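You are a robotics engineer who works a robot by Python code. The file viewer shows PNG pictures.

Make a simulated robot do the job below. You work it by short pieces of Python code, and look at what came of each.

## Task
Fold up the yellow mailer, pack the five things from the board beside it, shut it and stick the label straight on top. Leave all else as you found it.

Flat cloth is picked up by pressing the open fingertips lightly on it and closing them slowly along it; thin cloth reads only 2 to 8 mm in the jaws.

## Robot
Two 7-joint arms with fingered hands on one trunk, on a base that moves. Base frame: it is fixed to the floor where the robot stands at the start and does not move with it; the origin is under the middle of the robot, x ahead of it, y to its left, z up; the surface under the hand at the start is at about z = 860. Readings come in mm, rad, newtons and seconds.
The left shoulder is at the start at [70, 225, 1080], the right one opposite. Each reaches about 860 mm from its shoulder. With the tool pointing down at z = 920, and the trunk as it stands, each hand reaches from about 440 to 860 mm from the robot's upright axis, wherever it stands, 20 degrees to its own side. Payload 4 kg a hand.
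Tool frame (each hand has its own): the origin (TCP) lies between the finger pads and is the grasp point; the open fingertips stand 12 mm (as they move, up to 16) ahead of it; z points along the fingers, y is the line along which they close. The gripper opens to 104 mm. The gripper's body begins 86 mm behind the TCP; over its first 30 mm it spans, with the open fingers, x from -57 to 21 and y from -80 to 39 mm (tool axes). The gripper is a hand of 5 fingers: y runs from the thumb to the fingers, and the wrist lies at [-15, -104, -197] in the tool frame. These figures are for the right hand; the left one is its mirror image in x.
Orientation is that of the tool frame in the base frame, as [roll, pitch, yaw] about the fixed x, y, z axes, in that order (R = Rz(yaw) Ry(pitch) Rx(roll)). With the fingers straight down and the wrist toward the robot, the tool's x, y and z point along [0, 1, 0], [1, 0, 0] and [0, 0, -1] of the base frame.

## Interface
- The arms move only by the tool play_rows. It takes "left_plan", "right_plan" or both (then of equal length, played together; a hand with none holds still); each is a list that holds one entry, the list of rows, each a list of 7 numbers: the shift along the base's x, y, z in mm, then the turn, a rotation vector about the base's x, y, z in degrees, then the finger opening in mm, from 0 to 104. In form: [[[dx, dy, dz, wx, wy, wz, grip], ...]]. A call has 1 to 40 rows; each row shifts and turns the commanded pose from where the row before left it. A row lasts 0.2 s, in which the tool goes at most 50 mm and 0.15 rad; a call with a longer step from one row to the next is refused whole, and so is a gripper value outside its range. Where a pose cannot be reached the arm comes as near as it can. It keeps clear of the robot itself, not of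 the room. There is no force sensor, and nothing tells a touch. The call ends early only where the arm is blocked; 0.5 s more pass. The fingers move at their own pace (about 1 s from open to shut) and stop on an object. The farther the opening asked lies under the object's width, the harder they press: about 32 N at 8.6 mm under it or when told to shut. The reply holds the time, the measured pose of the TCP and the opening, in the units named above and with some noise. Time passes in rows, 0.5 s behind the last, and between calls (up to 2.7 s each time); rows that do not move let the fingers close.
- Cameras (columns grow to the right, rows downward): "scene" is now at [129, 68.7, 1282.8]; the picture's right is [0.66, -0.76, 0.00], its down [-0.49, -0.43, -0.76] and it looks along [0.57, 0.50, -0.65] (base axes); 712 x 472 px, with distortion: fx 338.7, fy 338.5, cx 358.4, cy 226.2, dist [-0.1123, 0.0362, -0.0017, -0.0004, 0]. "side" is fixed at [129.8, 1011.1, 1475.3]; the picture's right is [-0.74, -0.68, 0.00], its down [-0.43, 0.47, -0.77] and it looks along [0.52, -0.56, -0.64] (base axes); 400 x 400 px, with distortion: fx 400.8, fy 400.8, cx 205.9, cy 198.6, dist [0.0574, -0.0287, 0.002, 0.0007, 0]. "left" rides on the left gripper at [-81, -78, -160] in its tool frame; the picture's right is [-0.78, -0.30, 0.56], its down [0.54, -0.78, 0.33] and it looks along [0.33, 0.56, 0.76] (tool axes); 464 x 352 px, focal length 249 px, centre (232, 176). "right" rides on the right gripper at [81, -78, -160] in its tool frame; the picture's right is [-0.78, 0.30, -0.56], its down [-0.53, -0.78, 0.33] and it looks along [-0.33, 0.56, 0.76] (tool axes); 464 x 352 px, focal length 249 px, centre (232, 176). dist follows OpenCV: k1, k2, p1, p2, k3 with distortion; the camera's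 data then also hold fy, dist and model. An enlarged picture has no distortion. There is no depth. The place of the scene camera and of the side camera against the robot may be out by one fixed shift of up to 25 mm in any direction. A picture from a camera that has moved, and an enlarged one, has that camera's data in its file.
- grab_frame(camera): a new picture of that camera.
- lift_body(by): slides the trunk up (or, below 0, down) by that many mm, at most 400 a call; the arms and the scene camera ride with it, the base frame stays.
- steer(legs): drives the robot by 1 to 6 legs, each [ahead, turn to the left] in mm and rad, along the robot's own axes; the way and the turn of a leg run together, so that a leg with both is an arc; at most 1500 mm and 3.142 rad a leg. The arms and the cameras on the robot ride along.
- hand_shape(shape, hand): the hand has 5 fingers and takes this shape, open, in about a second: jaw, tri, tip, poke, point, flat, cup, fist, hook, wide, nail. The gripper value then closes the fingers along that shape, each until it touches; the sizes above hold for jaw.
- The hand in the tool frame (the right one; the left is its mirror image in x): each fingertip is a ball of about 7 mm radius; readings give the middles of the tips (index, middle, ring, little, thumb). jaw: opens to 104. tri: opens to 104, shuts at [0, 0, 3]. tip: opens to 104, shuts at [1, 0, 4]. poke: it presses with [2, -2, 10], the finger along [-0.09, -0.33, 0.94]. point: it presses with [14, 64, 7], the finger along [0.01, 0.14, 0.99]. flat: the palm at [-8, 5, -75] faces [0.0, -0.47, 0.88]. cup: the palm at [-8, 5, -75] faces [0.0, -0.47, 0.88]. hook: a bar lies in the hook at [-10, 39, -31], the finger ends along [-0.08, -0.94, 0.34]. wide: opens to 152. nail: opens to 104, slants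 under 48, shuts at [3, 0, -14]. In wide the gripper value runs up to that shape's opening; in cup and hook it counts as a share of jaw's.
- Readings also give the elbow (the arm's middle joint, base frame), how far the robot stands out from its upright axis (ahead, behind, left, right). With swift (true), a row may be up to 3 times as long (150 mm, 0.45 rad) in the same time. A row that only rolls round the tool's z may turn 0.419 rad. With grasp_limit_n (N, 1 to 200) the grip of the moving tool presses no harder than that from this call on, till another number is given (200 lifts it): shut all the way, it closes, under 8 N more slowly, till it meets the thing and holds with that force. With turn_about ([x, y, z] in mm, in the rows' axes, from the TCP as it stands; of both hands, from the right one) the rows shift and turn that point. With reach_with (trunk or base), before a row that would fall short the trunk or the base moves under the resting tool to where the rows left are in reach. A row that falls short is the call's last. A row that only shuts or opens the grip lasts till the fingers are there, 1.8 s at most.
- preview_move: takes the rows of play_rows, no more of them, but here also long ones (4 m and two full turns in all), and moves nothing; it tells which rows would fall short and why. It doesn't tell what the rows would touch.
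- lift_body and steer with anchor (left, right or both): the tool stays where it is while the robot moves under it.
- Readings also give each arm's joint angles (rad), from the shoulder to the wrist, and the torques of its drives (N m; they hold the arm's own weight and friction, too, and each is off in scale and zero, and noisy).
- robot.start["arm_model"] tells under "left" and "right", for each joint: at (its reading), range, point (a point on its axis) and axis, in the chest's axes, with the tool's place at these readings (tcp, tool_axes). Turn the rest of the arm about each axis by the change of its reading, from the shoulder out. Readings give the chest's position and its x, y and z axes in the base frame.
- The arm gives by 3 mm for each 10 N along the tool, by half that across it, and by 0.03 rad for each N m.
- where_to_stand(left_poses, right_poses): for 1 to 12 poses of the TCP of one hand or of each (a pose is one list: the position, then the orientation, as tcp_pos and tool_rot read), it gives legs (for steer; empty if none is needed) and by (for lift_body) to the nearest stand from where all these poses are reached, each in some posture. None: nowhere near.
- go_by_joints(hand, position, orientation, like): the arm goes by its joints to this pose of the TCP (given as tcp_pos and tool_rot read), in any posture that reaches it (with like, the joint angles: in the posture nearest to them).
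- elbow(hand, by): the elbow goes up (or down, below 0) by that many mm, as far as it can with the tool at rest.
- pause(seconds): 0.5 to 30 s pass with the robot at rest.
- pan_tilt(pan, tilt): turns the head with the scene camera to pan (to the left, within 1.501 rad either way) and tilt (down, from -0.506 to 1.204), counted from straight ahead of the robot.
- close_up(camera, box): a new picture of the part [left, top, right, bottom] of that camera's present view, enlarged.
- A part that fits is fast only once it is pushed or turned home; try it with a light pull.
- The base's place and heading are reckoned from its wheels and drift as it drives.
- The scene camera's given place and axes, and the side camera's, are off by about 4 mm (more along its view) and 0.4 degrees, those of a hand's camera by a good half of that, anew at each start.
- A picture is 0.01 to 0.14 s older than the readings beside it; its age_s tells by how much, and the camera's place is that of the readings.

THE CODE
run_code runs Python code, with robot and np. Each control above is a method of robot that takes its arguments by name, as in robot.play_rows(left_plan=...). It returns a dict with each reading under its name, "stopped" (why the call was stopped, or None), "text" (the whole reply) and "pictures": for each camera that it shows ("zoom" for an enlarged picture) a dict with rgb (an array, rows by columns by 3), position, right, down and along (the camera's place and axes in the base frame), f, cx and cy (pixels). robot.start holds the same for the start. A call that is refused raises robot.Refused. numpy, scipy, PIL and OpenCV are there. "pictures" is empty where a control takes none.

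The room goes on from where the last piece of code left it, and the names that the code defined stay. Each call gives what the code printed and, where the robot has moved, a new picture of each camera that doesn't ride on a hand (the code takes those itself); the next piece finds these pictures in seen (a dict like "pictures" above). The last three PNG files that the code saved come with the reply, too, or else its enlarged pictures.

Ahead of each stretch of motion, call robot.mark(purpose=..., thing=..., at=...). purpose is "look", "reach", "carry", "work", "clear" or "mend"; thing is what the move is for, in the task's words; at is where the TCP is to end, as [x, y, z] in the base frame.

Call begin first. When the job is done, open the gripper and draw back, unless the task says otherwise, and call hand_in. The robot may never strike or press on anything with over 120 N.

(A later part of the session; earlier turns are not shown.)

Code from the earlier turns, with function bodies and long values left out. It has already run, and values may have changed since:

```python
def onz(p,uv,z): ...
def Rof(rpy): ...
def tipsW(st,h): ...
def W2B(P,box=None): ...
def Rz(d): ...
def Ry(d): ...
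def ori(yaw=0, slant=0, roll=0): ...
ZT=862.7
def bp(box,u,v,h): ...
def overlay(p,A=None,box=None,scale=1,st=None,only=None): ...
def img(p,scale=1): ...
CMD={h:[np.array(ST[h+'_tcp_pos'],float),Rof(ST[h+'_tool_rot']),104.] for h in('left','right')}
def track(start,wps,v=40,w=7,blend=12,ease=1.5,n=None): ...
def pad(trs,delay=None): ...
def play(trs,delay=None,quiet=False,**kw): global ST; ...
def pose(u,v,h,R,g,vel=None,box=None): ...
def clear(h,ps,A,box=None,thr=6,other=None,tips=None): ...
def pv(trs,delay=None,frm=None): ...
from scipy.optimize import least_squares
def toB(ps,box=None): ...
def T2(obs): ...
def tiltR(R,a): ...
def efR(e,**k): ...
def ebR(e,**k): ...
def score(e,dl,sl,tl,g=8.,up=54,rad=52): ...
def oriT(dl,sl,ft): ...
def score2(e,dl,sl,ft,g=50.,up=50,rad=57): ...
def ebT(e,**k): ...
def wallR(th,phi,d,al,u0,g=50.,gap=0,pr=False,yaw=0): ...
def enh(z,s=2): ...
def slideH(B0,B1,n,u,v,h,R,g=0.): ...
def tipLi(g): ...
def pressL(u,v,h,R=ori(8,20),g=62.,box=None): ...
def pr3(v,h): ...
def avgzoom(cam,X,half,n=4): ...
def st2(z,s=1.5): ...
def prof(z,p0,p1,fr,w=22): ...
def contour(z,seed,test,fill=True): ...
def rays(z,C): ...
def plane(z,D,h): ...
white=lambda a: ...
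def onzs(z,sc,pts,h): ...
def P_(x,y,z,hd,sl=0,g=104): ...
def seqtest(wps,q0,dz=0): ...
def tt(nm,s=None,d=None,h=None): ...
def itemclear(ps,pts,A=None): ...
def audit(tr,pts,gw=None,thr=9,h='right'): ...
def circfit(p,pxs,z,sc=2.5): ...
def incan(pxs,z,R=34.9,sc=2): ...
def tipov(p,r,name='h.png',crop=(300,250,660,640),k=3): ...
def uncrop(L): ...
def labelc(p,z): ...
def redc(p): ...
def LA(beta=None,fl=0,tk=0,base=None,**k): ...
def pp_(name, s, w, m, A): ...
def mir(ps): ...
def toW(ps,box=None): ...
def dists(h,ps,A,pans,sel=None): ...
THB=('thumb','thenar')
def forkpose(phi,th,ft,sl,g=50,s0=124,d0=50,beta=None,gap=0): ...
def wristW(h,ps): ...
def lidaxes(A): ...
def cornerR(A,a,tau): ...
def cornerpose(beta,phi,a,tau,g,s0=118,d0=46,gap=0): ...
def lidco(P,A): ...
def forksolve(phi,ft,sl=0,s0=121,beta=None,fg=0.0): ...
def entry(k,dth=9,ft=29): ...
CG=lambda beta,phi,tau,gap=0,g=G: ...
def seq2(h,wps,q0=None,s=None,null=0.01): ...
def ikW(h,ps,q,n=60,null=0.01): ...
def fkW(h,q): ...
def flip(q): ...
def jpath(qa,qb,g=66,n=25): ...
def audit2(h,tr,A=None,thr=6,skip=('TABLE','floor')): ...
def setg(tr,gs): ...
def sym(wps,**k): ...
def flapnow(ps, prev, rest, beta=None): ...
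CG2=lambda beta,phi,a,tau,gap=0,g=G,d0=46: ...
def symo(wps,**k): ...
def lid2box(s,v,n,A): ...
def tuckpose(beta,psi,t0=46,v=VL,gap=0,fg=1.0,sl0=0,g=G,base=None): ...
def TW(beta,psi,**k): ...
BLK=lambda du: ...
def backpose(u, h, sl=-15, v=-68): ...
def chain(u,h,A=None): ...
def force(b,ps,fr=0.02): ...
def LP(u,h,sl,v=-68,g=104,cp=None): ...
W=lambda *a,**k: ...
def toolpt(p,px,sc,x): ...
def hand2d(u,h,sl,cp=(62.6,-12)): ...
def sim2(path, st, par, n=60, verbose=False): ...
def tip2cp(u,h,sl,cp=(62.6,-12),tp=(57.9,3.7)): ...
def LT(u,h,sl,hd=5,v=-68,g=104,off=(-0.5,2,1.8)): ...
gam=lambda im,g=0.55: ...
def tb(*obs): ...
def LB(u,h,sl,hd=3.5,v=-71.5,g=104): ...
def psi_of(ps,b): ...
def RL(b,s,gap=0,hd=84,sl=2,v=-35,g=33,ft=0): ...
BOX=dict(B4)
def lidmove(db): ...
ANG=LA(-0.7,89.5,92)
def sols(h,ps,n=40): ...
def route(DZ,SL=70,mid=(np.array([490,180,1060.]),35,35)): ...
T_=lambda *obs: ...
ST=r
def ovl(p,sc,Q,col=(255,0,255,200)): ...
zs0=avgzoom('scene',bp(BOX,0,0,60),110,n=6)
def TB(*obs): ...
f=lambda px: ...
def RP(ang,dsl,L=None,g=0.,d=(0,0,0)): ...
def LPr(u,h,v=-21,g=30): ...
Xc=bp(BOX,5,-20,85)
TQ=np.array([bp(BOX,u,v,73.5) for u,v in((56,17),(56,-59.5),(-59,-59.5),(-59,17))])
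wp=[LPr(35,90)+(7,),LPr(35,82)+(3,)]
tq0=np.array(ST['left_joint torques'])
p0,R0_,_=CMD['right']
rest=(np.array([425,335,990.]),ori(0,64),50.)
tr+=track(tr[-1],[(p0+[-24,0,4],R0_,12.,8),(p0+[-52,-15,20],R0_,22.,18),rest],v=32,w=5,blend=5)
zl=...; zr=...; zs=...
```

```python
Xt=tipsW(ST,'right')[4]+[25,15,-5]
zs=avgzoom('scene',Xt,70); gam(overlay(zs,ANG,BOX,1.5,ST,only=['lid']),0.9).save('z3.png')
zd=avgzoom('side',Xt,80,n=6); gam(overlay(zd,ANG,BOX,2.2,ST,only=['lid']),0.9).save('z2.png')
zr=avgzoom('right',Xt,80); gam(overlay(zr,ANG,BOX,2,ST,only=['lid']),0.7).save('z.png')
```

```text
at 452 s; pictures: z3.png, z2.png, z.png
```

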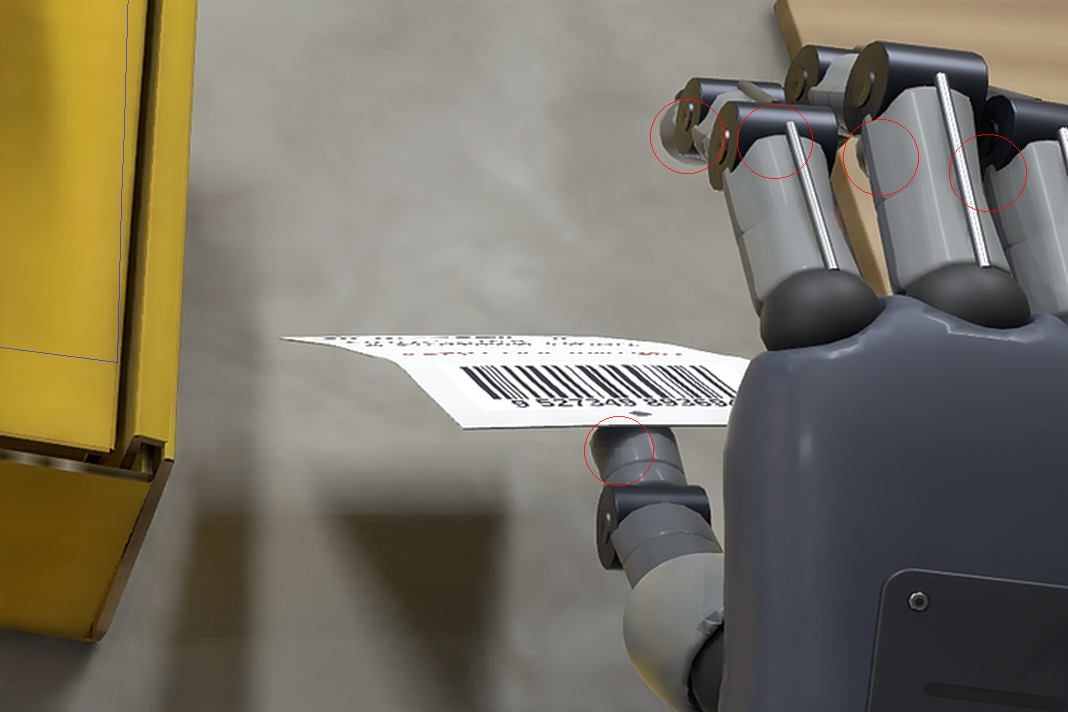

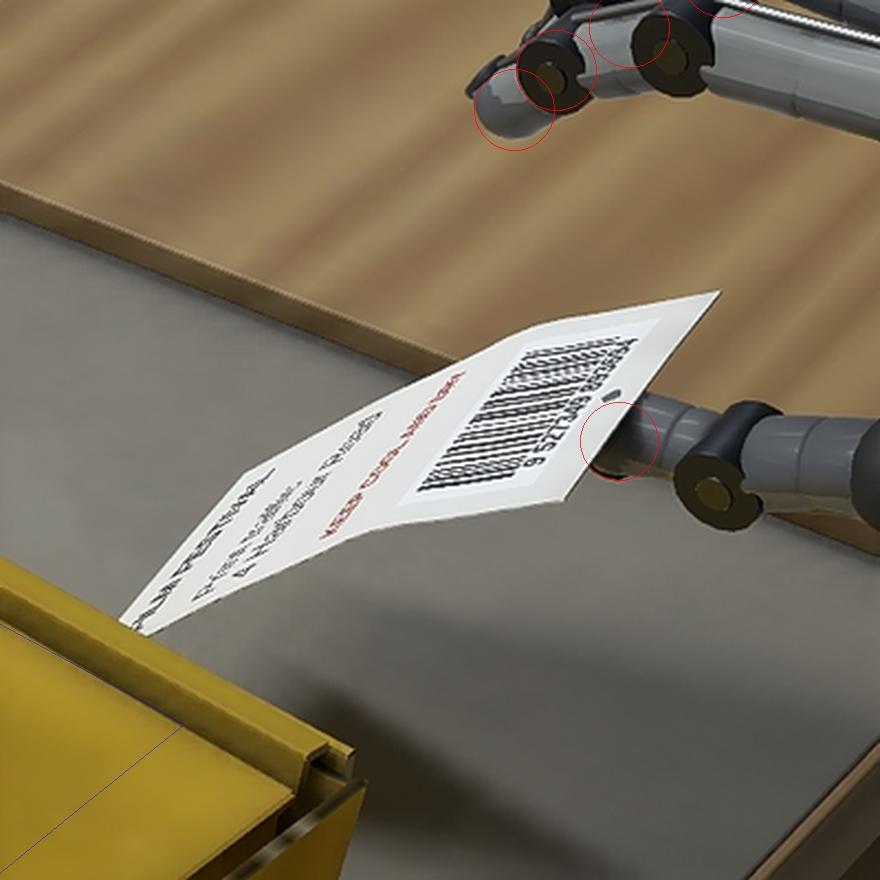

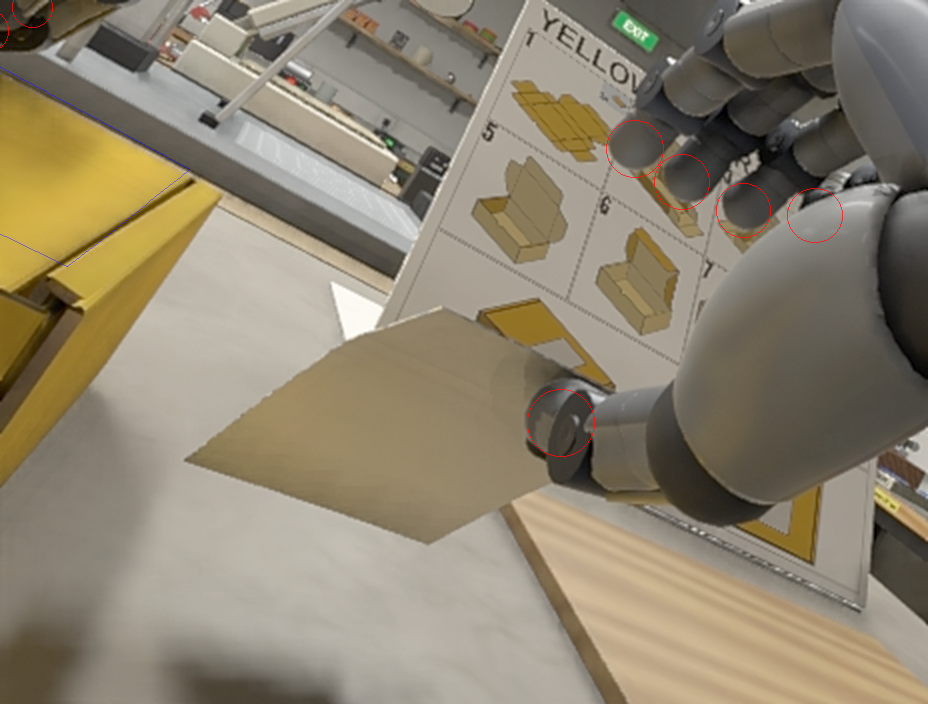

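```python
pts={'FL':((zr,(184,460),2),(zs,(280,338),1.5)),'FR':((zr,(428,545),2),(zd,(245,472),2.2)),'NL':((zr,(441,307),2),(zs,(463,429),1.5),(zd,(565,501),2.2)),'KL':((zr,(350,340),2),(zs,(398,362),1.5),(zd,(362,530),2.2)),'spot':((zs,(641,413),1.5),(zd,(611,396),2.2))}
QW={}
for k,o in pts.items(): QW[k],e=T_(*o); print(k,QW[k].round(1),np.round(e,1))
print('thumb',tipsW(ST,'right')[4])
w=QW['FL']-QW['FR']; print('far edge',w,np.linalg.norm(w),'yaw',np.degrees(np.arctan2(-w[0],w[1])),'roll',np.degrees(np.arctan2(w[2],w[1])))
for a,b in(('NL','KL'),('KL','FL')): w=QW[b]-QW[a]; print(a,b,w,np.linalg.norm(w),np.degrees(np.arctan2(-w[2],np.hypot(w[0],w[1]))))
zs1=avgzoom('scene',bp(BOX,-20,0,60),115,n=6); gam(img(zs1,1.5),0.8).save('z2.png')
```

```text
FL [487.1 383.5 888.2] [1.3 1.3]
FR [498.8 308.7 887.9] [0.8 0.8]
NL [403.9 370.4 964.5] [1.4 1.2 0.3]
KL [437.7 374.7 943.5] [1.  1.4 0.5]
spot [416.2 332.2 960.6] [0.2 0.2]
thumb [411.78 334.34 953.75]
far edge [-11.72  74.82   0.3 ] 75.73142121770054 yaw 8.901424410091414 roll 0.23237365865163598
NL KL [ 33.82   4.34 -20.98] 40.035057538199226 31.602938234368732
KL FL [ 49.39   8.81 -55.35] 74.70727737439384 47.810386474427034
at 452 s; pictures: z2.png
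```

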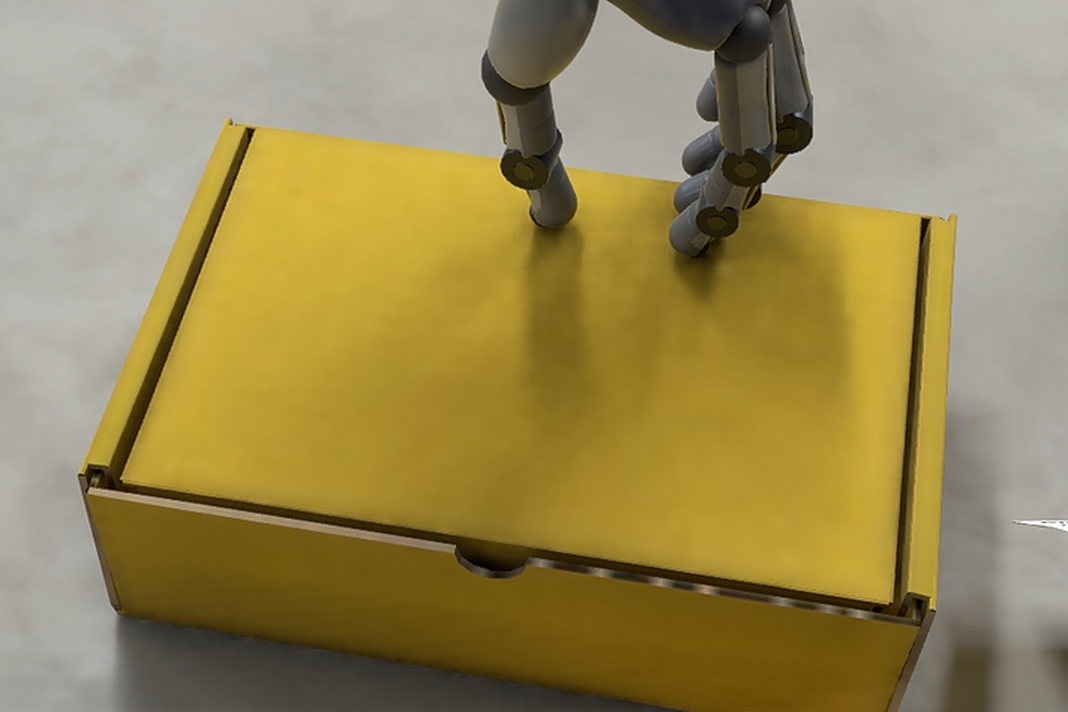

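```python
old_=np.array([W2B(onz(zs0,np.array(px)/1.5,ZT+73.5),BOX)[:2] for px in((197,123),(959,204),(958,606),(61,494),(227,130),(923,204))])
new_=np.array([onz(zs1,np.array(px)/1.5,ZT+73.5)[:2] for px in((227,120),(955,215),(935,610),(79,473),(255,127),(922,216))])
s=least_squares(lambda x:(old_@Rz(x[2])[:2,:2].T+x[:2]-new_).ravel(),[500,545,0]); print(s.x,s.fun.round(1))
BOX0=dict(BOX); BOX=dict(c=s.x[:2],yaw=np.radians(s.x[2]+0.1))
print('L tips',[(W2B(t,BOX)-[0,0,ZT]).round(1) for t in tipsW(ST,'left')])
pR=np.array(ST['right_tcp_pos']); RR=Rof(ST['right_tool_rot'])
QT={k:RR.T@(v-pR) for k,v in QW.items()}; Tt=np.array(ST['right_fingertips'][4])
w=RR.T@(QW['FL']-QW['FR']); w/=np.linalg.norm(w)
# hand orientation (box frame) with the label's width along v and its near part at a given pitch
n_=QT['KL']-QT['NL']; n_-=w*(n_@w); n_/=np.linalg.norm(n_)
def Rlab(pitch):
    Mt=np.c_[n_,w,np.cross(n_,w)]; return Ry(pitch)@Mt.T
for pitch in(31.6,26,20):
    R=Rlab(pitch); sp=np.array([-50,-21,72.5+22]); ps=(sp-R@QT['spot'],R,50.)
    print(pitch,'slant',np.degrees(np.arccos(-R[2,2])).round(1),ps[0].round(),dists('right',ps,ANG,['lid','front'],THB))
    for nm,Lp in(('-90',pose(0,-21,84,ori(-90,0),30)),('-90 ft',pose(0,-21,84,oriT(-90,0,-6),30)),('-75',pose(0,-19,84,ori(-75,0),30)),('-100',pose(0,-21,84,ori(-100,0),30)),('-90 u5',pose(5,-19,84,ori(-90,0),24))):
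        print('    ',nm,clear('left',Lp,ANG,thr=-9,other=toW(ps)))
```

```text
[503.88 545.58  -3.13] [ 0.5 -0.1 -0.5 -0.1  0.1  0.1 -0.8 -0.   0.3 -0.3  0.4  0.5]
L tips [array([ 46.6, -39.6,  79.9]), array([ 64.7, -40. ,  79.6]), array([ 80.2, -39.9,  83.2]), array([ 94.2, -42.1,  95.8]), array([51.7,  5.5, 80.3])]
31.6 slant 64.1 [-42. -20. 121.] (10.659867206561653, 'lid', 'thumbtip')
     -90 OTHER ringtip/index:9.1
     -90 ft OTHER ringtip/index:15.9
     -75 OTHER indextip/thenar:7.9
     -100 OTHER ringtip/index:3.3
     -90 u5 OTHER middletip/palm:13.3
26 slant 69.6 [-44. -20. 122.] (8.761358594320406, 'lid', 'thumb')
     -90 OTHER middletip/palm:13.3
     -90 ft OTHER middletip/palm:20.4
     -75 OTHER indextip/thenar:10.0
     -100 OTHER ringtip/index:8.9
     -90 u5 OTHER middletip/palm:16.6
20 slant 75.5 [-47. -20. 122.] (5.859037942318851, 'lid', 'thumb')
     -90 OTHER middletip/palm:17.2
     -90 ft OTHER indextip/thenar:24.8
     -75 OTHER indextip/thenar:12.9
     -100 OTHER middletip/palm:13.3
     -90 u5 OTHER middletip/palm:20.9
at 452 s; pictures: none, as the robot has not moved
```

```python
offR_=np.array([-0.5,0.8,-0.8]); dR=CMD['right'][1]@RR.T
R2=Rlab(32); Fm=(QT['FL']+QT['FR'])/2
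def RS_(spot,R=None,g=50.):
    R=R2 if R is None else R; ps=toW((np.array(spot,float)-R@QT['spot'],R,g)); return (ps[0]-offR_,dR@ps[1],g)
sp1=np.array([56,-21,81.])-R2@(Fm-QT['spot']); print(sp1)
wR=[(CMD['right'][0]+[15,0,70],CMD['right'][1],50.),RS_(sp1+[-10,-90,16]),RS_(sp1+[0,-10,14]),RS_(sp1)+(8,)]
trR=track(CMD['right'],wR,v=28,w=4,blend=10,ease=2.5)
trL=track(CMD['left'],[(CMD['left'][0]+[0,3,22],CMD['left'][1],30.),LPr(30,130,v=115)],v=26,w=4,blend=6)
for ps in trR:
    q=toB(ps); print((q[0]+q[1]@QT['FL']).round(),end='')
robot.mark(purpose='mend',thing='label',at=[float(x) for x in wR[-1][0]])
if pv({'left':trL,'right':trR}):
    play({'left':trL,'right':trR})
    Xc=bp(BOX,15,-20,115)
    zr=avgzoom('right',Xc,75); gam(img(zr,2),0.7).save('z.png')
    zl=avgzoom('left',Xc,80); gam(img(zl,2),0.8).save('z2.png')
    zd=avgzoom('side',Xc,75,n=6); gam(img(zd,2.2),0.9).save('z3.png')
```

```text
[-21.43 -22.56 154.14]
[  -7. -162.   34.][  -3. -162.   50.][   2. -162.   76.][   9. -156.   96.][  19. -135.   98.][  30. -112.   98.][ 40. -89.  98.][ 47. -64.  98.][ 51. -37.  97.][ 54. -10.  96.][56.  7. 92.][56. 12. 87.][56. 15. 83.][56. 16. 82.]14 rows; right hand would fall short: row 3, 4 (row 3: joint 4 at its end (1 is at the shoulder); short by 5.0 mm and 0.0 rad; another posture of the arm reaches the last pose; with reach_with the robot looks for a place from which the rows are in reach) left
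at 452 s; pictures: scene, side
```

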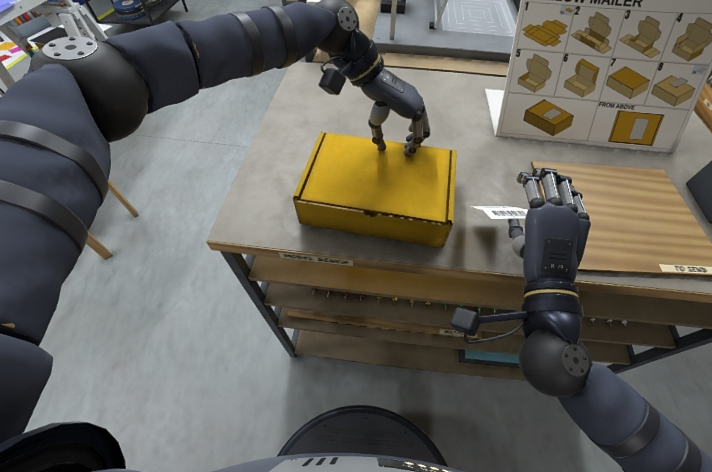

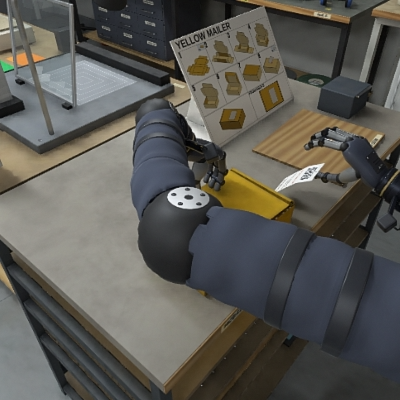

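```python
wR=[(CMD['right'][0]+[50,0,70],CMD['right'][1],50.),RS_(sp1+[0,-90,14]),RS_(sp1+[0,-10,13]),RS_(sp1)+(8,)]
trR=track(CMD['right'],wR,v=28,w=4,blend=10,ease=2.5)
lay=[RS_((-35,-21,120)),RS_((-44,-21,88.5)),RS_((-75,-21,90)),RS_((-110,-40,110))]
ok=pv({'left':trL,'right':trR+track(trR[-1],lay,v=15,blend=0)})
for ps in trR:
    q=toB(ps); print((q[0]+q[1]@QT['FL']).round(),end='')
robot.mark(purpose='mend',thing='label',at=[float(x) for x in wR[-1][0]])
if ok:
    play({'left':trL,'right':trR})
    Xc=bp(BOX,15,-20,115)
    zr=avgzoom('right',Xc,75); gam(img(zr,2),0.7).save('z.png')
    zl=avgzoom('left',Xc,80); gam(img(zl,2),0.8).save('z2.png')
    zd=avgzoom('side',Xc,75,n=6); gam(img(zd,2.2),0.9).save('z3.png')
```

```text
27 rows; every row is in reach left 
[  -5. -162.   33.][   4. -162.   45.][  19. -161.   65.][  33. -160.   86.][  44. -150.   98.][  48. -128.   97.][  51. -106.   97.][ 55. -83.  96.][ 56. -59.  96.][ 56. -33.  95.][56. -8. 95.][56.  7. 91.][56. 12. 86.][56. 15. 83.][56. 16. 82.]t 455.9 stopped: None base [-39.2, 498.3, 0.075] chest z 1180.9
left [540.9, 658.5, 991.4] [3.138, 0.007, -0.053] grip 29.9 jaw 
   q [1.656, 0.546, -1.698, 1.169, 2.271, -1.248, -1.196] tau [19.48, -0.13, 9.45, -0.7, 0.86, 0.32, 0.02] elbow [286.3, 904.5, 1201.5]
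right [490.7, 523.6, 1044.6] [2.03, 0.001, 1.362] grip 52.4 jaw 
   q [0.405, 0.016, -0.988, 1.983, 1.887, 1.382, -2.14] tau [11.27, -4.17, 1.5, 5.78, -0.99, -0.68, -0.01] elbow [177.6, 303.5, 883.0]
left off [ 3.48  1.67 -0.8 ] [-0.18  0.41 -0.  ] tips [[-6.3, 21.2, 4.1], [9.9, 22.7, 4.1], [27.3, 22.7, 0.8], [41.2, 25.4, -11.8], [-0.2, -22.8, 3.2]]
right off [ 0.18 -0.81  0.47] [ 0.22 -0.11 -0.03] tips [[5.5, 31.2, 3.1], [-10.8, 31.6, 4.4], [-28.3, 32.0, 0.0], [-42.0, 35.1, -11.7], [-0.3, -35.3, 2.7]]
at 456 s; pictures: scene, side, z.png, z2.png, z3.png
```

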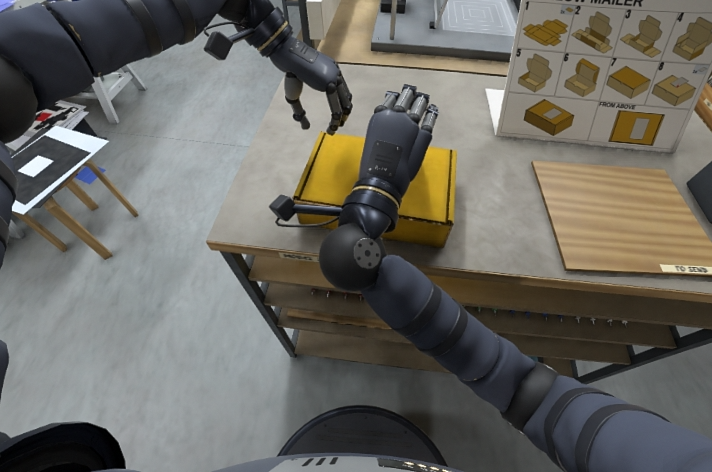

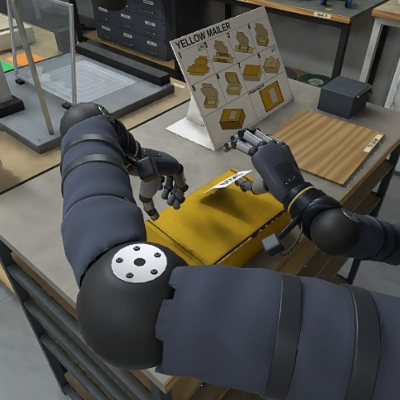

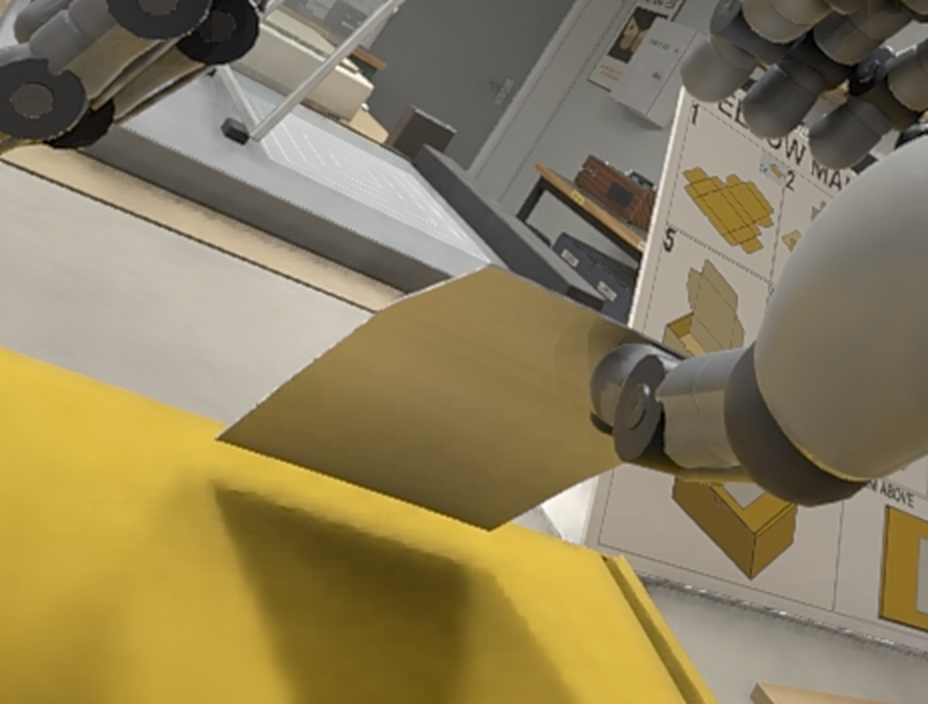

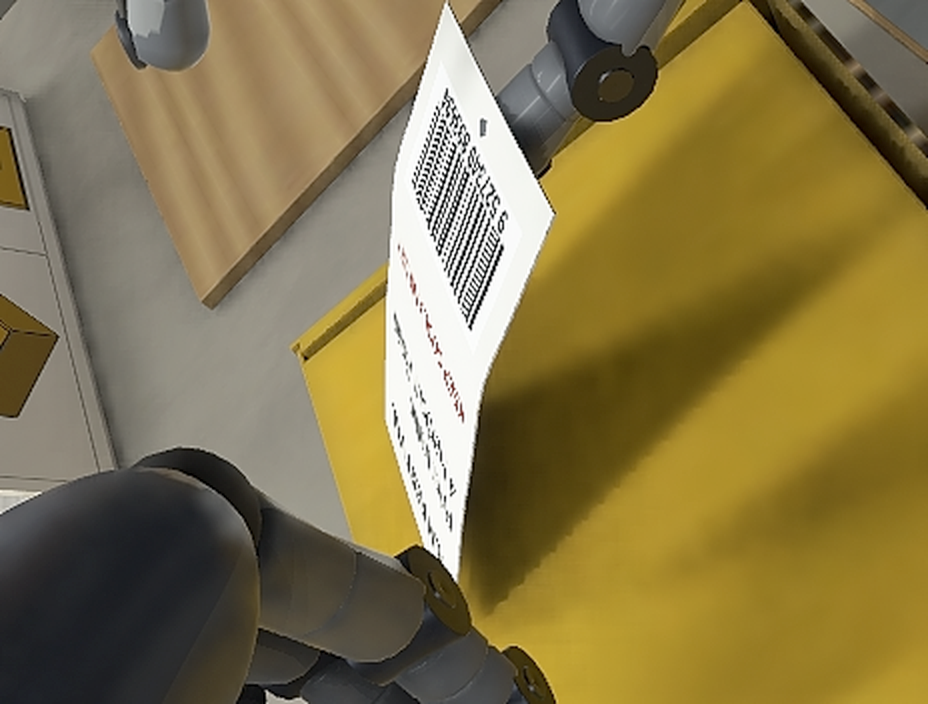

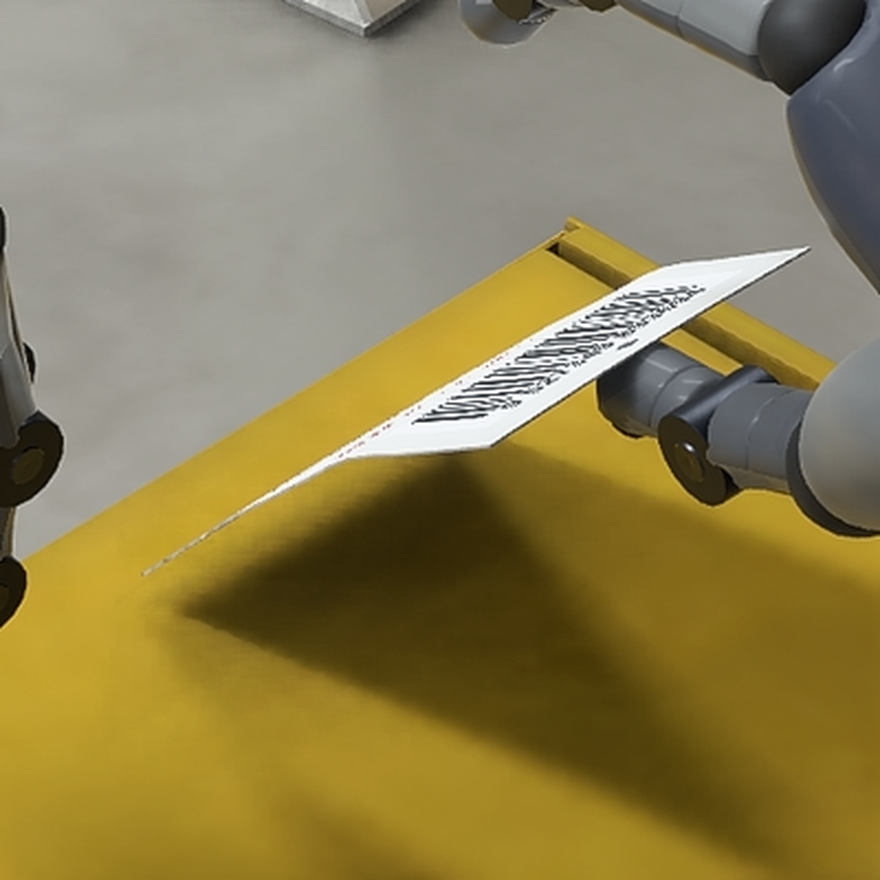

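```python
pts={'FL':((zr,(216,438),2),(zd,(142,575),2.2)),'FR':((zr,(491,530),2),(zl,(386,428),2)),'NL':((zr,(491,265),2),(zl,(555,213),2),(zd,(492,446),2.2)),'NR':((zl,(446,1),2),(zd,(810,248),2.2)),
'KL':((zr,(380,313),2),(zl,(486,381),2),(zd,(343,457),2.2)),'spot':((zl,(484,127),2),(zd,(628,344),2.2))}
Q={}
for k,o in pts.items(): Q[k]=TB(*o)[0]; print(k,TB(*o))
for a,b in(('FL','FR'),('NL','NR')):
    w=Q[a]-Q[b]; print(a,b,w,np.linalg.norm(w),'yaw',np.degrees(np.arctan2(-w[0],w[1])),'roll',np.degrees(np.arctan2(w[2],w[1])))
for nm,p,sc,pxs in(('left',zl,2,((303,362),(352,538))),('side',zd,2.2,((546,247),(25,557)))):
    a,b=[W2B(onz(p,np.array(px)/sc,ZT+73.5),BOX) for px in pxs]; print(nm,a.round(1),b.round(1),np.degrees(np.arctan2(-(b-a)[0],(b-a)[1])))
print('thumb',W2B(tipsW(ST,'right')[4],BOX)-[0,0,ZT])
```

```text
FL (array([58.5, 11.7, 78.8]), array([0.1, 0.1]))
FR (array([ 60.4, -65.9,  76.7]), array([1.9, 1.9]))
NL (array([-24.7,  13.9, 155.1]), array([0.3, 0.6, 0.6]))
NR (array([-25.8, -63.2, 155.2]), array([0.1, 0.1]))
KL (array([  7.4,  13.2, 133.5]), array([1.1, 0.7, 1.1]))
spot (array([-19.8, -24.8, 151.9]), array([0.4, 0.4]))
FL FR [-1.9 77.6  2.1] 77.65165806343096 yaw 1.4025803468512814 roll 1.5501517747615554
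NL NR [ 1.1 77.1 -0.1] 77.10791139695071 yaw -0.8173940552769793 roll -0.07431355043378837
left [  81.9 -116.8  936.2] [ 82.9 -39.5 936.2] -0.781629420511656
side [  80.3 -118.6  936.2] [ 81.7  18.9 936.2] -0.5837977558443818
thumb [-25.11 -20.92 149.06]
at 456 s; pictures: none, as the robot has not moved
```

```python
C0=toB(CMD['right']); sp0=Q['spot']; spT=C0[1].T@(sp0-C0[0])      # the spot as it rides with the commanded pose
def RC(spot,dp=0,g=50.,dy=0.3):
    R=Rz(dy)@Ry(dp)@C0[1]; return toW((np.array(spot,float)-R@spT,R,g))
Fc=np.array([56,-20.6,73.7]); arc=lambda a,L: Fc+L*np.array([-np.cos(np.radians(a)),0,np.sin(np.radians(a))])
wR=[RC(arc(43.2,108)),RC(arc(34,108.3)),RC(arc(24,108)),RC(arc(16,106.3),1.5),RC((-46.3,-20.6,91.3),3)]
for w in wR: q=toB(w); print(q[0].round(1),dists('right',q,ANG,['lid','front'],THB))
trR=track(CMD['right'],wR,v=7,w=2.5,blend=3)
offL_=np.array([2.5,1.8,0.5])
trL=track(CMD['left'],[LPr(38,124,v=20),LPr(37,104)],v=24,w=4,blend=10)
dl={'left':len(trR)-len(trL)}
P=pad({'left':trL,'right':trR},dl)
print([clear('left',a,ANG,thr=12,other=b) for a,b in zip(P['left'],P['right'])])
robot.mark(purpose='carry',thing='label',at=[float(x) for x in wR[-1][0]])
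if pv({'left':trL,'right':trR},dl): play({'left':trL,'right':trR},dl)
Xc=bp(BOX,5,-20,85); TQ=np.array([bp(BOX,u,v,73.5) for u,v in((56,17),(56,-59.5),(-59,-59.5),(-59,17))])
def look3():
    global zr,zl,zs
    zr=avgzoom('right',Xc,70); gam(ovl(zr,2,TQ),0.7).save('z.png')
    zl=avgzoom('left',Xc,75); gam(ovl(zl,2,TQ),0.8).save('z2.png')
    zs=avgzoom('scene',Xc,85); gam(ovl(zs,1.5,TQ),0.9).save('z3.png')
look3()
```

```text
[-15.2 -17.6 177.2] (66.54200381194435, 'lid', 'thumbtip')
[-26.2 -17.6 163.8] (53.3075787457171, 'lid', 'thumbtip')
[-35.1 -17.6 147.2] (36.78425032867287, 'lid', 'thumbtip')
[-37.8 -17.6 132.3] (22.30919492680448, 'lid', 'thumbtip')
[-37.2 -17.6 120.4] (10.720311277027246, 'lid', 'thumbtip')
['', '', '', '', '', '', '', '', '', '', '', '']
12 rows; every row is in reach left 
t 459.4 stopped: None base [-39.2, 498.3, 0.075] chest z 1180.9
left [539.9, 522.3, 965.3] [3.14, 0.007, -0.053] grip 29.9 jaw 
   q [1.632, 0.274, -1.747, 1.115, 2.251, -1.075, -1.042] tau [20.29, 0.39, 9.48, -0.79, 0.68, 0.49, 0.03] elbow [325.3, 824.0, 1194.5]
right [464.9, 528.5, 981.7] [2.085, 0.013, 1.365] grip 52.4 jaw 
   q [0.305, 0.047, -1.056, 1.937, 1.824, 1.412, -2.03] tau [10.29, -5.28, 1.31, 6.23, -0.96, -0.67, -0.01] elbow [147.9, 289.5, 868.1]
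left off [ 2.68  1.45 -0.9 ] [-0.07  0.41 -0.  ] tips [[-6.3, 21.2, 4.1], [9.9, 22.7, 4.1], [27.3, 22.7, 0.8], [41.2, 25.4, -11.8], [-0.2, -22.8, 3.2]]
right off [-0.9  -1.47 -1.39] [ 0.04  0.12 -0.19] tips [[5.5, 31.2, 3.1], [-10.8, 31.6, 4.4], [-28.3, 32.0, 0.0], [-42.0, 35.1, -11.7], [-0.4, -36.0, 3.7]]
at 459 s; pictures: scene, side, z.png, z2.png, z3.png
```

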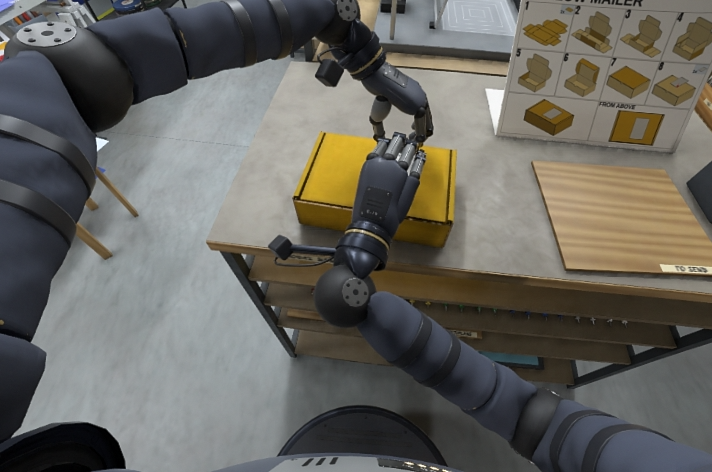

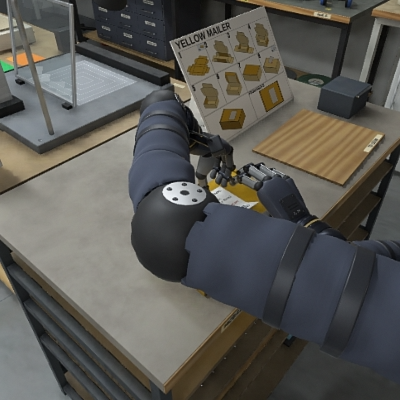

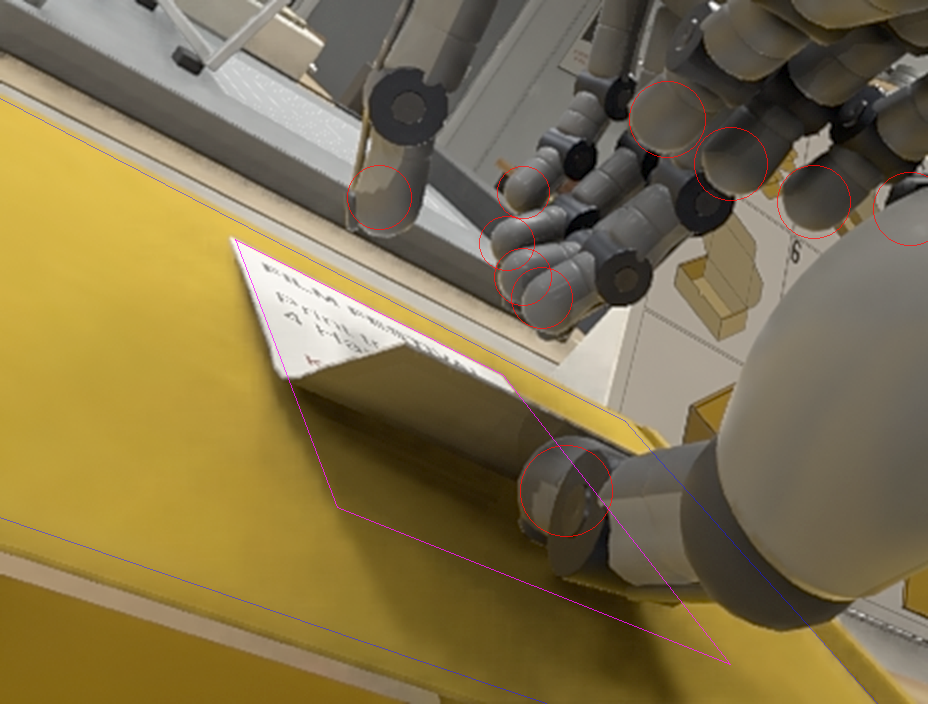

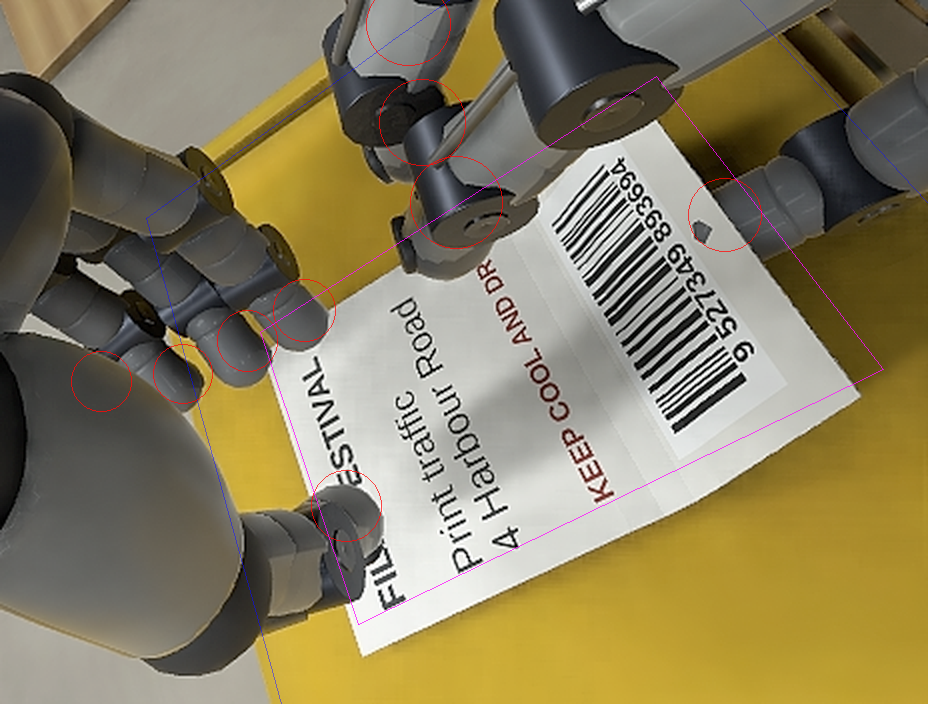

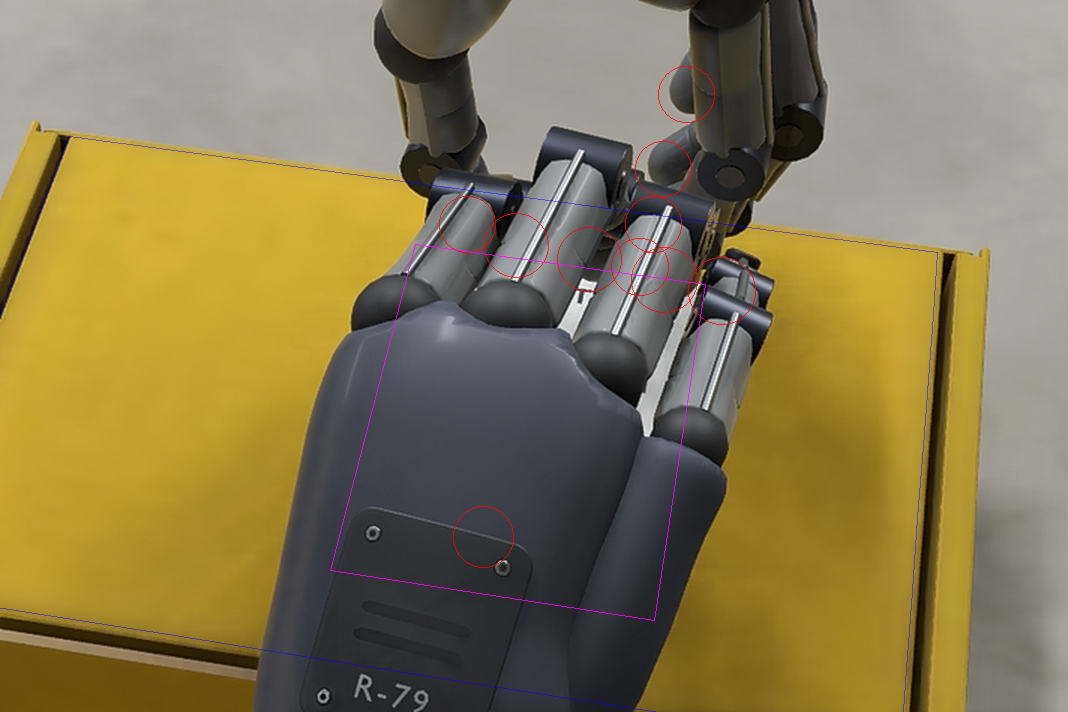

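```python
def line(p,sc,pxs,hs):
    a,b=[W2B(onz(p,np.array(px)/sc,ZT+h),BOX) for px,h in zip(pxs,hs)]; d=b-a; ang=np.degrees(np.arctan2(d[1],d[0])); return a[:2].round(1),b[:2].round(1),round((ang+45)%90-45,2)
print('L cam label far',line(zl,2,((272,380),(363,657)),(74,74)))
print('L cam label left',line(zl,2,((363,657),(660,516)),(74,75.5)))
print('L cam hinge',line(zl,2,((186,397),(279,703)),(73.5,73.5)))
print('L cam lid right edge',line(zl,2,((232,170),(350,88)),(73.5,73)))
print('R cam label left',line(zr,2,((230,237),(279,378)),(74,75.5)))
```

```text
L cam label far (array([ 57. , -45.3]), array([57.3, 23.4]), np.float64(-0.31))
L cam label left (array([57.3, 23.4]), array([-12.6,  23.5]), np.float64(-0.06))
L cam hinge (array([ 83.9, -55.1]), array([81.3, 24.6]), np.float64(1.91))
L cam lid right edge (array([  47.7, -112.1]), array([   5.1, -111.3]), np.float64(-1.13))
R cam label left (array([53.7, 18.9]), array([-26.2,  21.5]), np.float64(-1.89))
at 459 s; pictures: none, as the robot has not moved
```

```python
wp=[LPr(35,88,v=-17)+(7,),LPr(35,77.5,v=-17)+(3,)]
tr=track(CMD['left'],wp,v=7,w=4,blend=1); tr+=[tr[-1]]*2
robot.mark(purpose='work',thing='press the label onto the lid',at=[float(x) for x in wp[-1][0]])
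tq0=np.array(ST['left_joint torques']); play({'left':tr}); print(np.array(ST['left_joint torques'])-tq0, toB((np.array(ST['left_tcp_pos']),np.eye(3),0))[0])
look3()
```

```text
t 461.4 stopped: None base [-39.2, 498.3, 0.075] chest z 1180.0
left [536.8, 527.3, 947.1] [3.139, 0.004, -0.054] grip 30.4 jaw 
   q [1.597, 0.29, -1.745, 1.131, 2.225, -1.051, -1.051] tau [14.64, -0.62, 5.52, -0.6, 0.03, 0.21, -0.11] elbow [322.4, 830.3, 1187.0]
right [464.4, 529.7, 982.8] [2.081, 0.012, 1.365] grip 52.3 jaw 
   q [0.305, 0.047, -1.056, 1.936, 1.824, 1.412, -2.03] tau [9.71, -5.16, 1.3, 6.08, -1.1, -0.51, -0.03] elbow [147.9, 289.5, 868.1]
left off [1.37 2.35 7.4 ] [-0.14  0.24 -0.06] tips [[-6.3, 21.2, 4.1], [10.8, 21.4, 4.8], [27.3, 22.7, 0.8], [41.2, 25.4, -11.8], [-0.2, -22.8, 3.2]]
right off [-1.4  -0.27 -0.29] [ 0.05 -0.12 -0.18] tips 
[-5.65 -1.01 -3.96  0.19 -0.65 -0.28 -0.14] [ 33.84 -16.51  84.4 ]
at 461 s; pictures: scene, side, z.png, z2.png, z3.png
```

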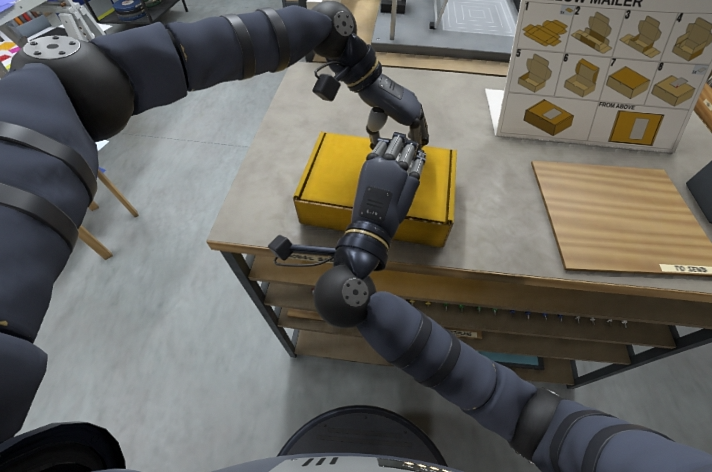

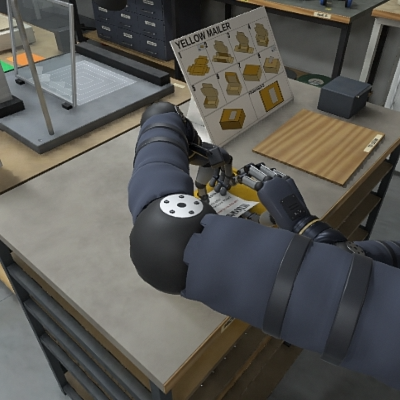

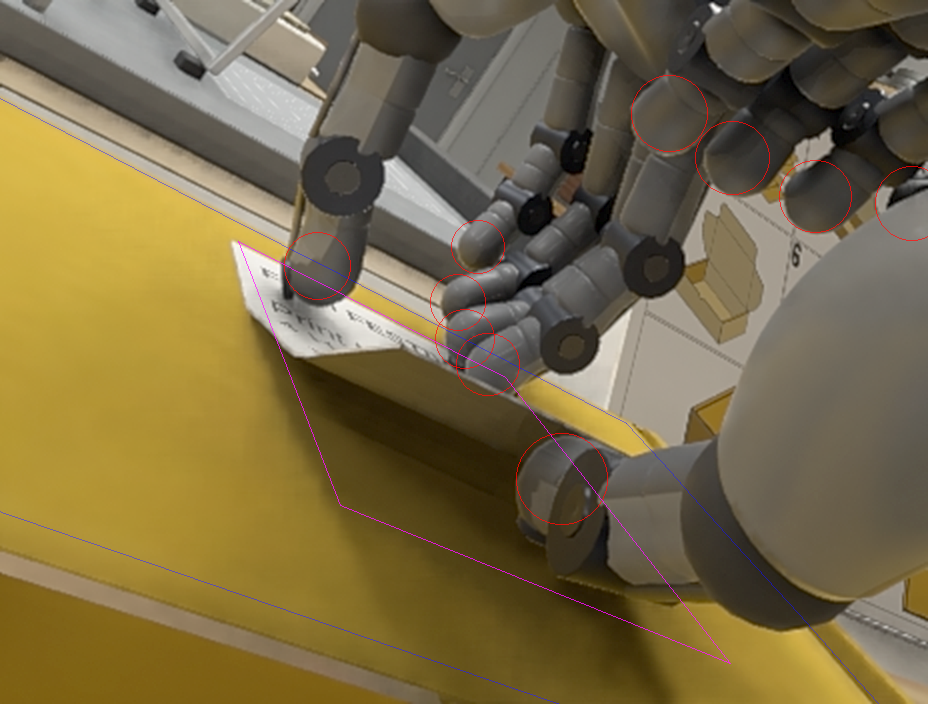

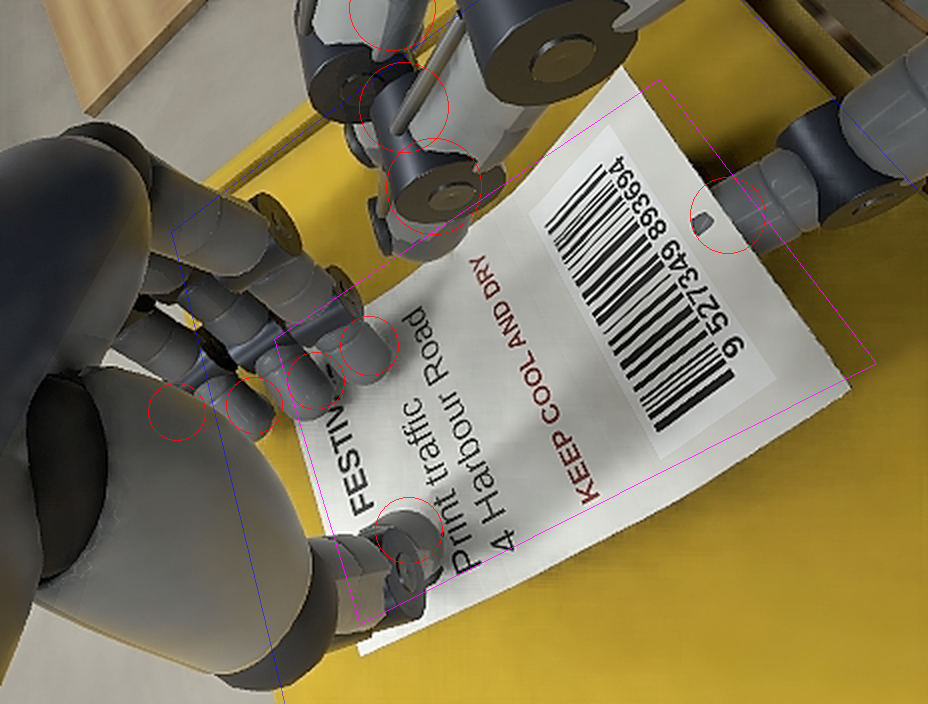

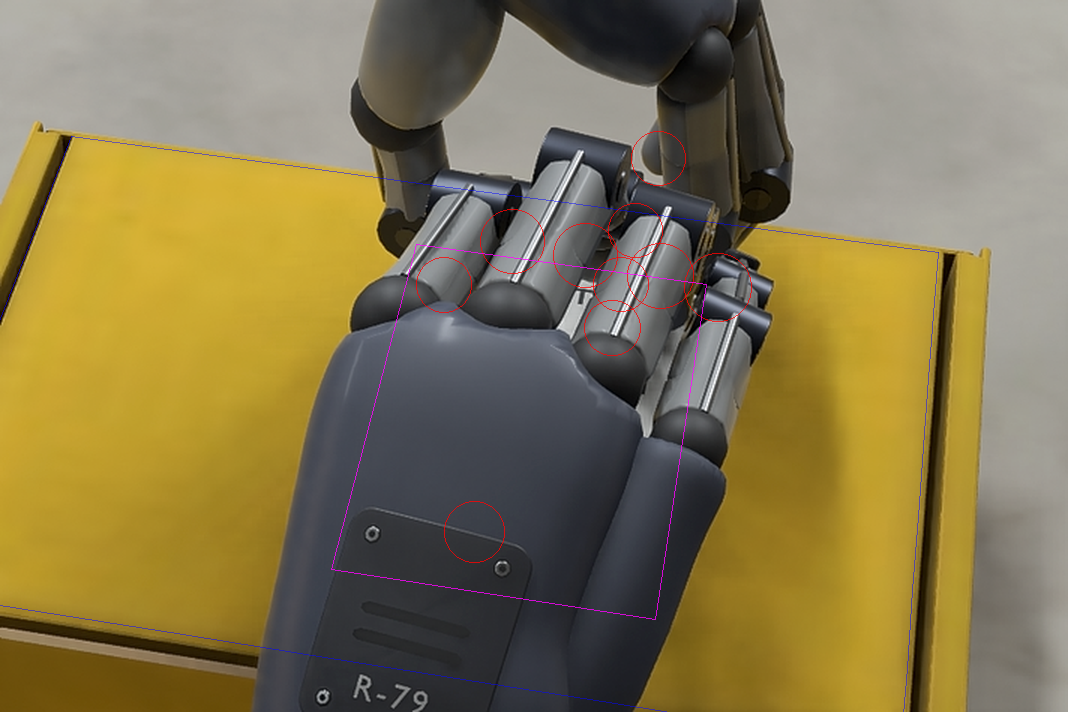

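```python
mR=(np.array(ST['right_tcp_pos']),Rof(ST['right_tool_rot']),50.)
for dp in(0,-4):
    o=RC((-45,-20.6,89.5),3+dp); print('R thumb',dists('right',toB(o),ANG,['lid','front'],THB))
    for u,hd,ft in((0,-90,0),(4,-90,0),(4,-90,-5),(0,-90,-8),(2,-82,-4),(6,-85,-3)):
        print(dp,u,hd,ft,clear('left',pose(u,-17,84,oriT(hd,0,ft),30),ANG,thr=-9,other=o))
```

```text
R thumb (8.90456351055266, 'lid', 'thumbtip')
0 0 -90 0 OTHER ringtip/index:1.4
0 4 -90 0 OTHER ringtip/index:5.4
0 4 -90 -5 OTHER ringtip/index:10.9
0 0 -90 -8 OTHER ringtip/index:10.1
0 2 -82 -4 OTHER indextip/thenar:11.8
0 6 -85 -3 OTHER ringtip/index:13.7
R thumb (8.615764384259293, 'lid', 'thumbtip')
-4 0 -90 0 OTHER ringtip/index:5.4
-4 4 -90 0 OTHER ringtip/index:9.4
-4 4 -90 -5 OTHER ringtip/index:15.1
-4 0 -90 -8 OTHER ringtip/index:14.3
-4 2 -82 -4 OTHER indextip/thenar:13.3
-4 6 -85 -3 OTHER indextip/thenar:16.1
at 461 s; pictures: none, as the robot has not moved
```

```python
def LQ(u,h,v=-17,hd=-90,ft=0,g=30): ps=pose(u,v,h,oriT(hd,0,ft),g); return (ps[0]-offL_,ps[1],g)
wp=[LQ(32,97,hd=-89),LQ(4,97,hd=-84,ft=-3)+(12,),LQ(2,86,hd=-84,ft=-3)+(7,),LQ(2,75.5,hd=-84,ft=-3)+(4,)]
trL=track(CMD['left'],wp,v=10,w=4,blend=3); trL+=[trL[-1]]*2
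trR=track(CMD['right'],[RC((-44.8,-20.6,89.3),3)],n=4,blend=0)
robot.mark(purpose='work',thing='press the label onto the lid',at=[float(x) for x in wp[-1][0]])
if pv({'left':trL,'right':trR},{'right':3}): play({'left':trL,'right':trR},{'right':3}); print(np.array(ST['left_joint torques'])-tq0, toB((np.array(ST['left_tcp_pos']),np.eye(3),0))[0])
look3()
```

```text
13 rows; every row is in reach left 
t 465.2 stopped: None base [-39.2, 498.3, 0.075] chest z 1178.6
left [503.3, 527.4, 947.0] [3.139, 0.046, 0.049] grip 29.5 jaw 
   q [1.648, 0.372, -1.815, 1.337, 2.21, -0.925, -0.853] tau [12.45, 0.09, 5.27, -0.59, -0.23, 0.09, -0.04] elbow [312.9, 851.8, 1199.7]
right [466.4, 527.8, 981.1] [2.081, 0.012, 1.365] grip 50.0 jaw 
   q [0.307, 0.047, -1.052, 1.932, 1.826, 1.407, -2.025] tau [9.47, -4.16, 1.16, 6.02, -1.12, -0.56, 0.0] elbow [148.1, 290.0, 869.0]
left off [0.82 0.71 9.3 ] [-0.44 -0.37 -0.14] tips [[-6.3, 21.2, 4.1], [11.1, 19.7, 3.0], [27.3, 22.7, 0.8], [41.2, 25.4, -11.8], [0.2, -22.0, 3.1]]
right off [-0.9  -2.09  0.01] [ 0.05 -0.12 -0.18] tips [[5.5, 31.2, 3.1], [-10.8, 31.6, 4.4], [-28.3, 32.0, 0.0], [-42.0, 35.1, -11.7], [0.0, -34.2, 3.0]]
[-7.84 -0.3  -4.21  0.2  -0.91 -0.4  -0.07] [  0.38 -18.18  84.3 ]
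at 465 s; pictures: scene, side, z.png, z2.png, z3.png
```

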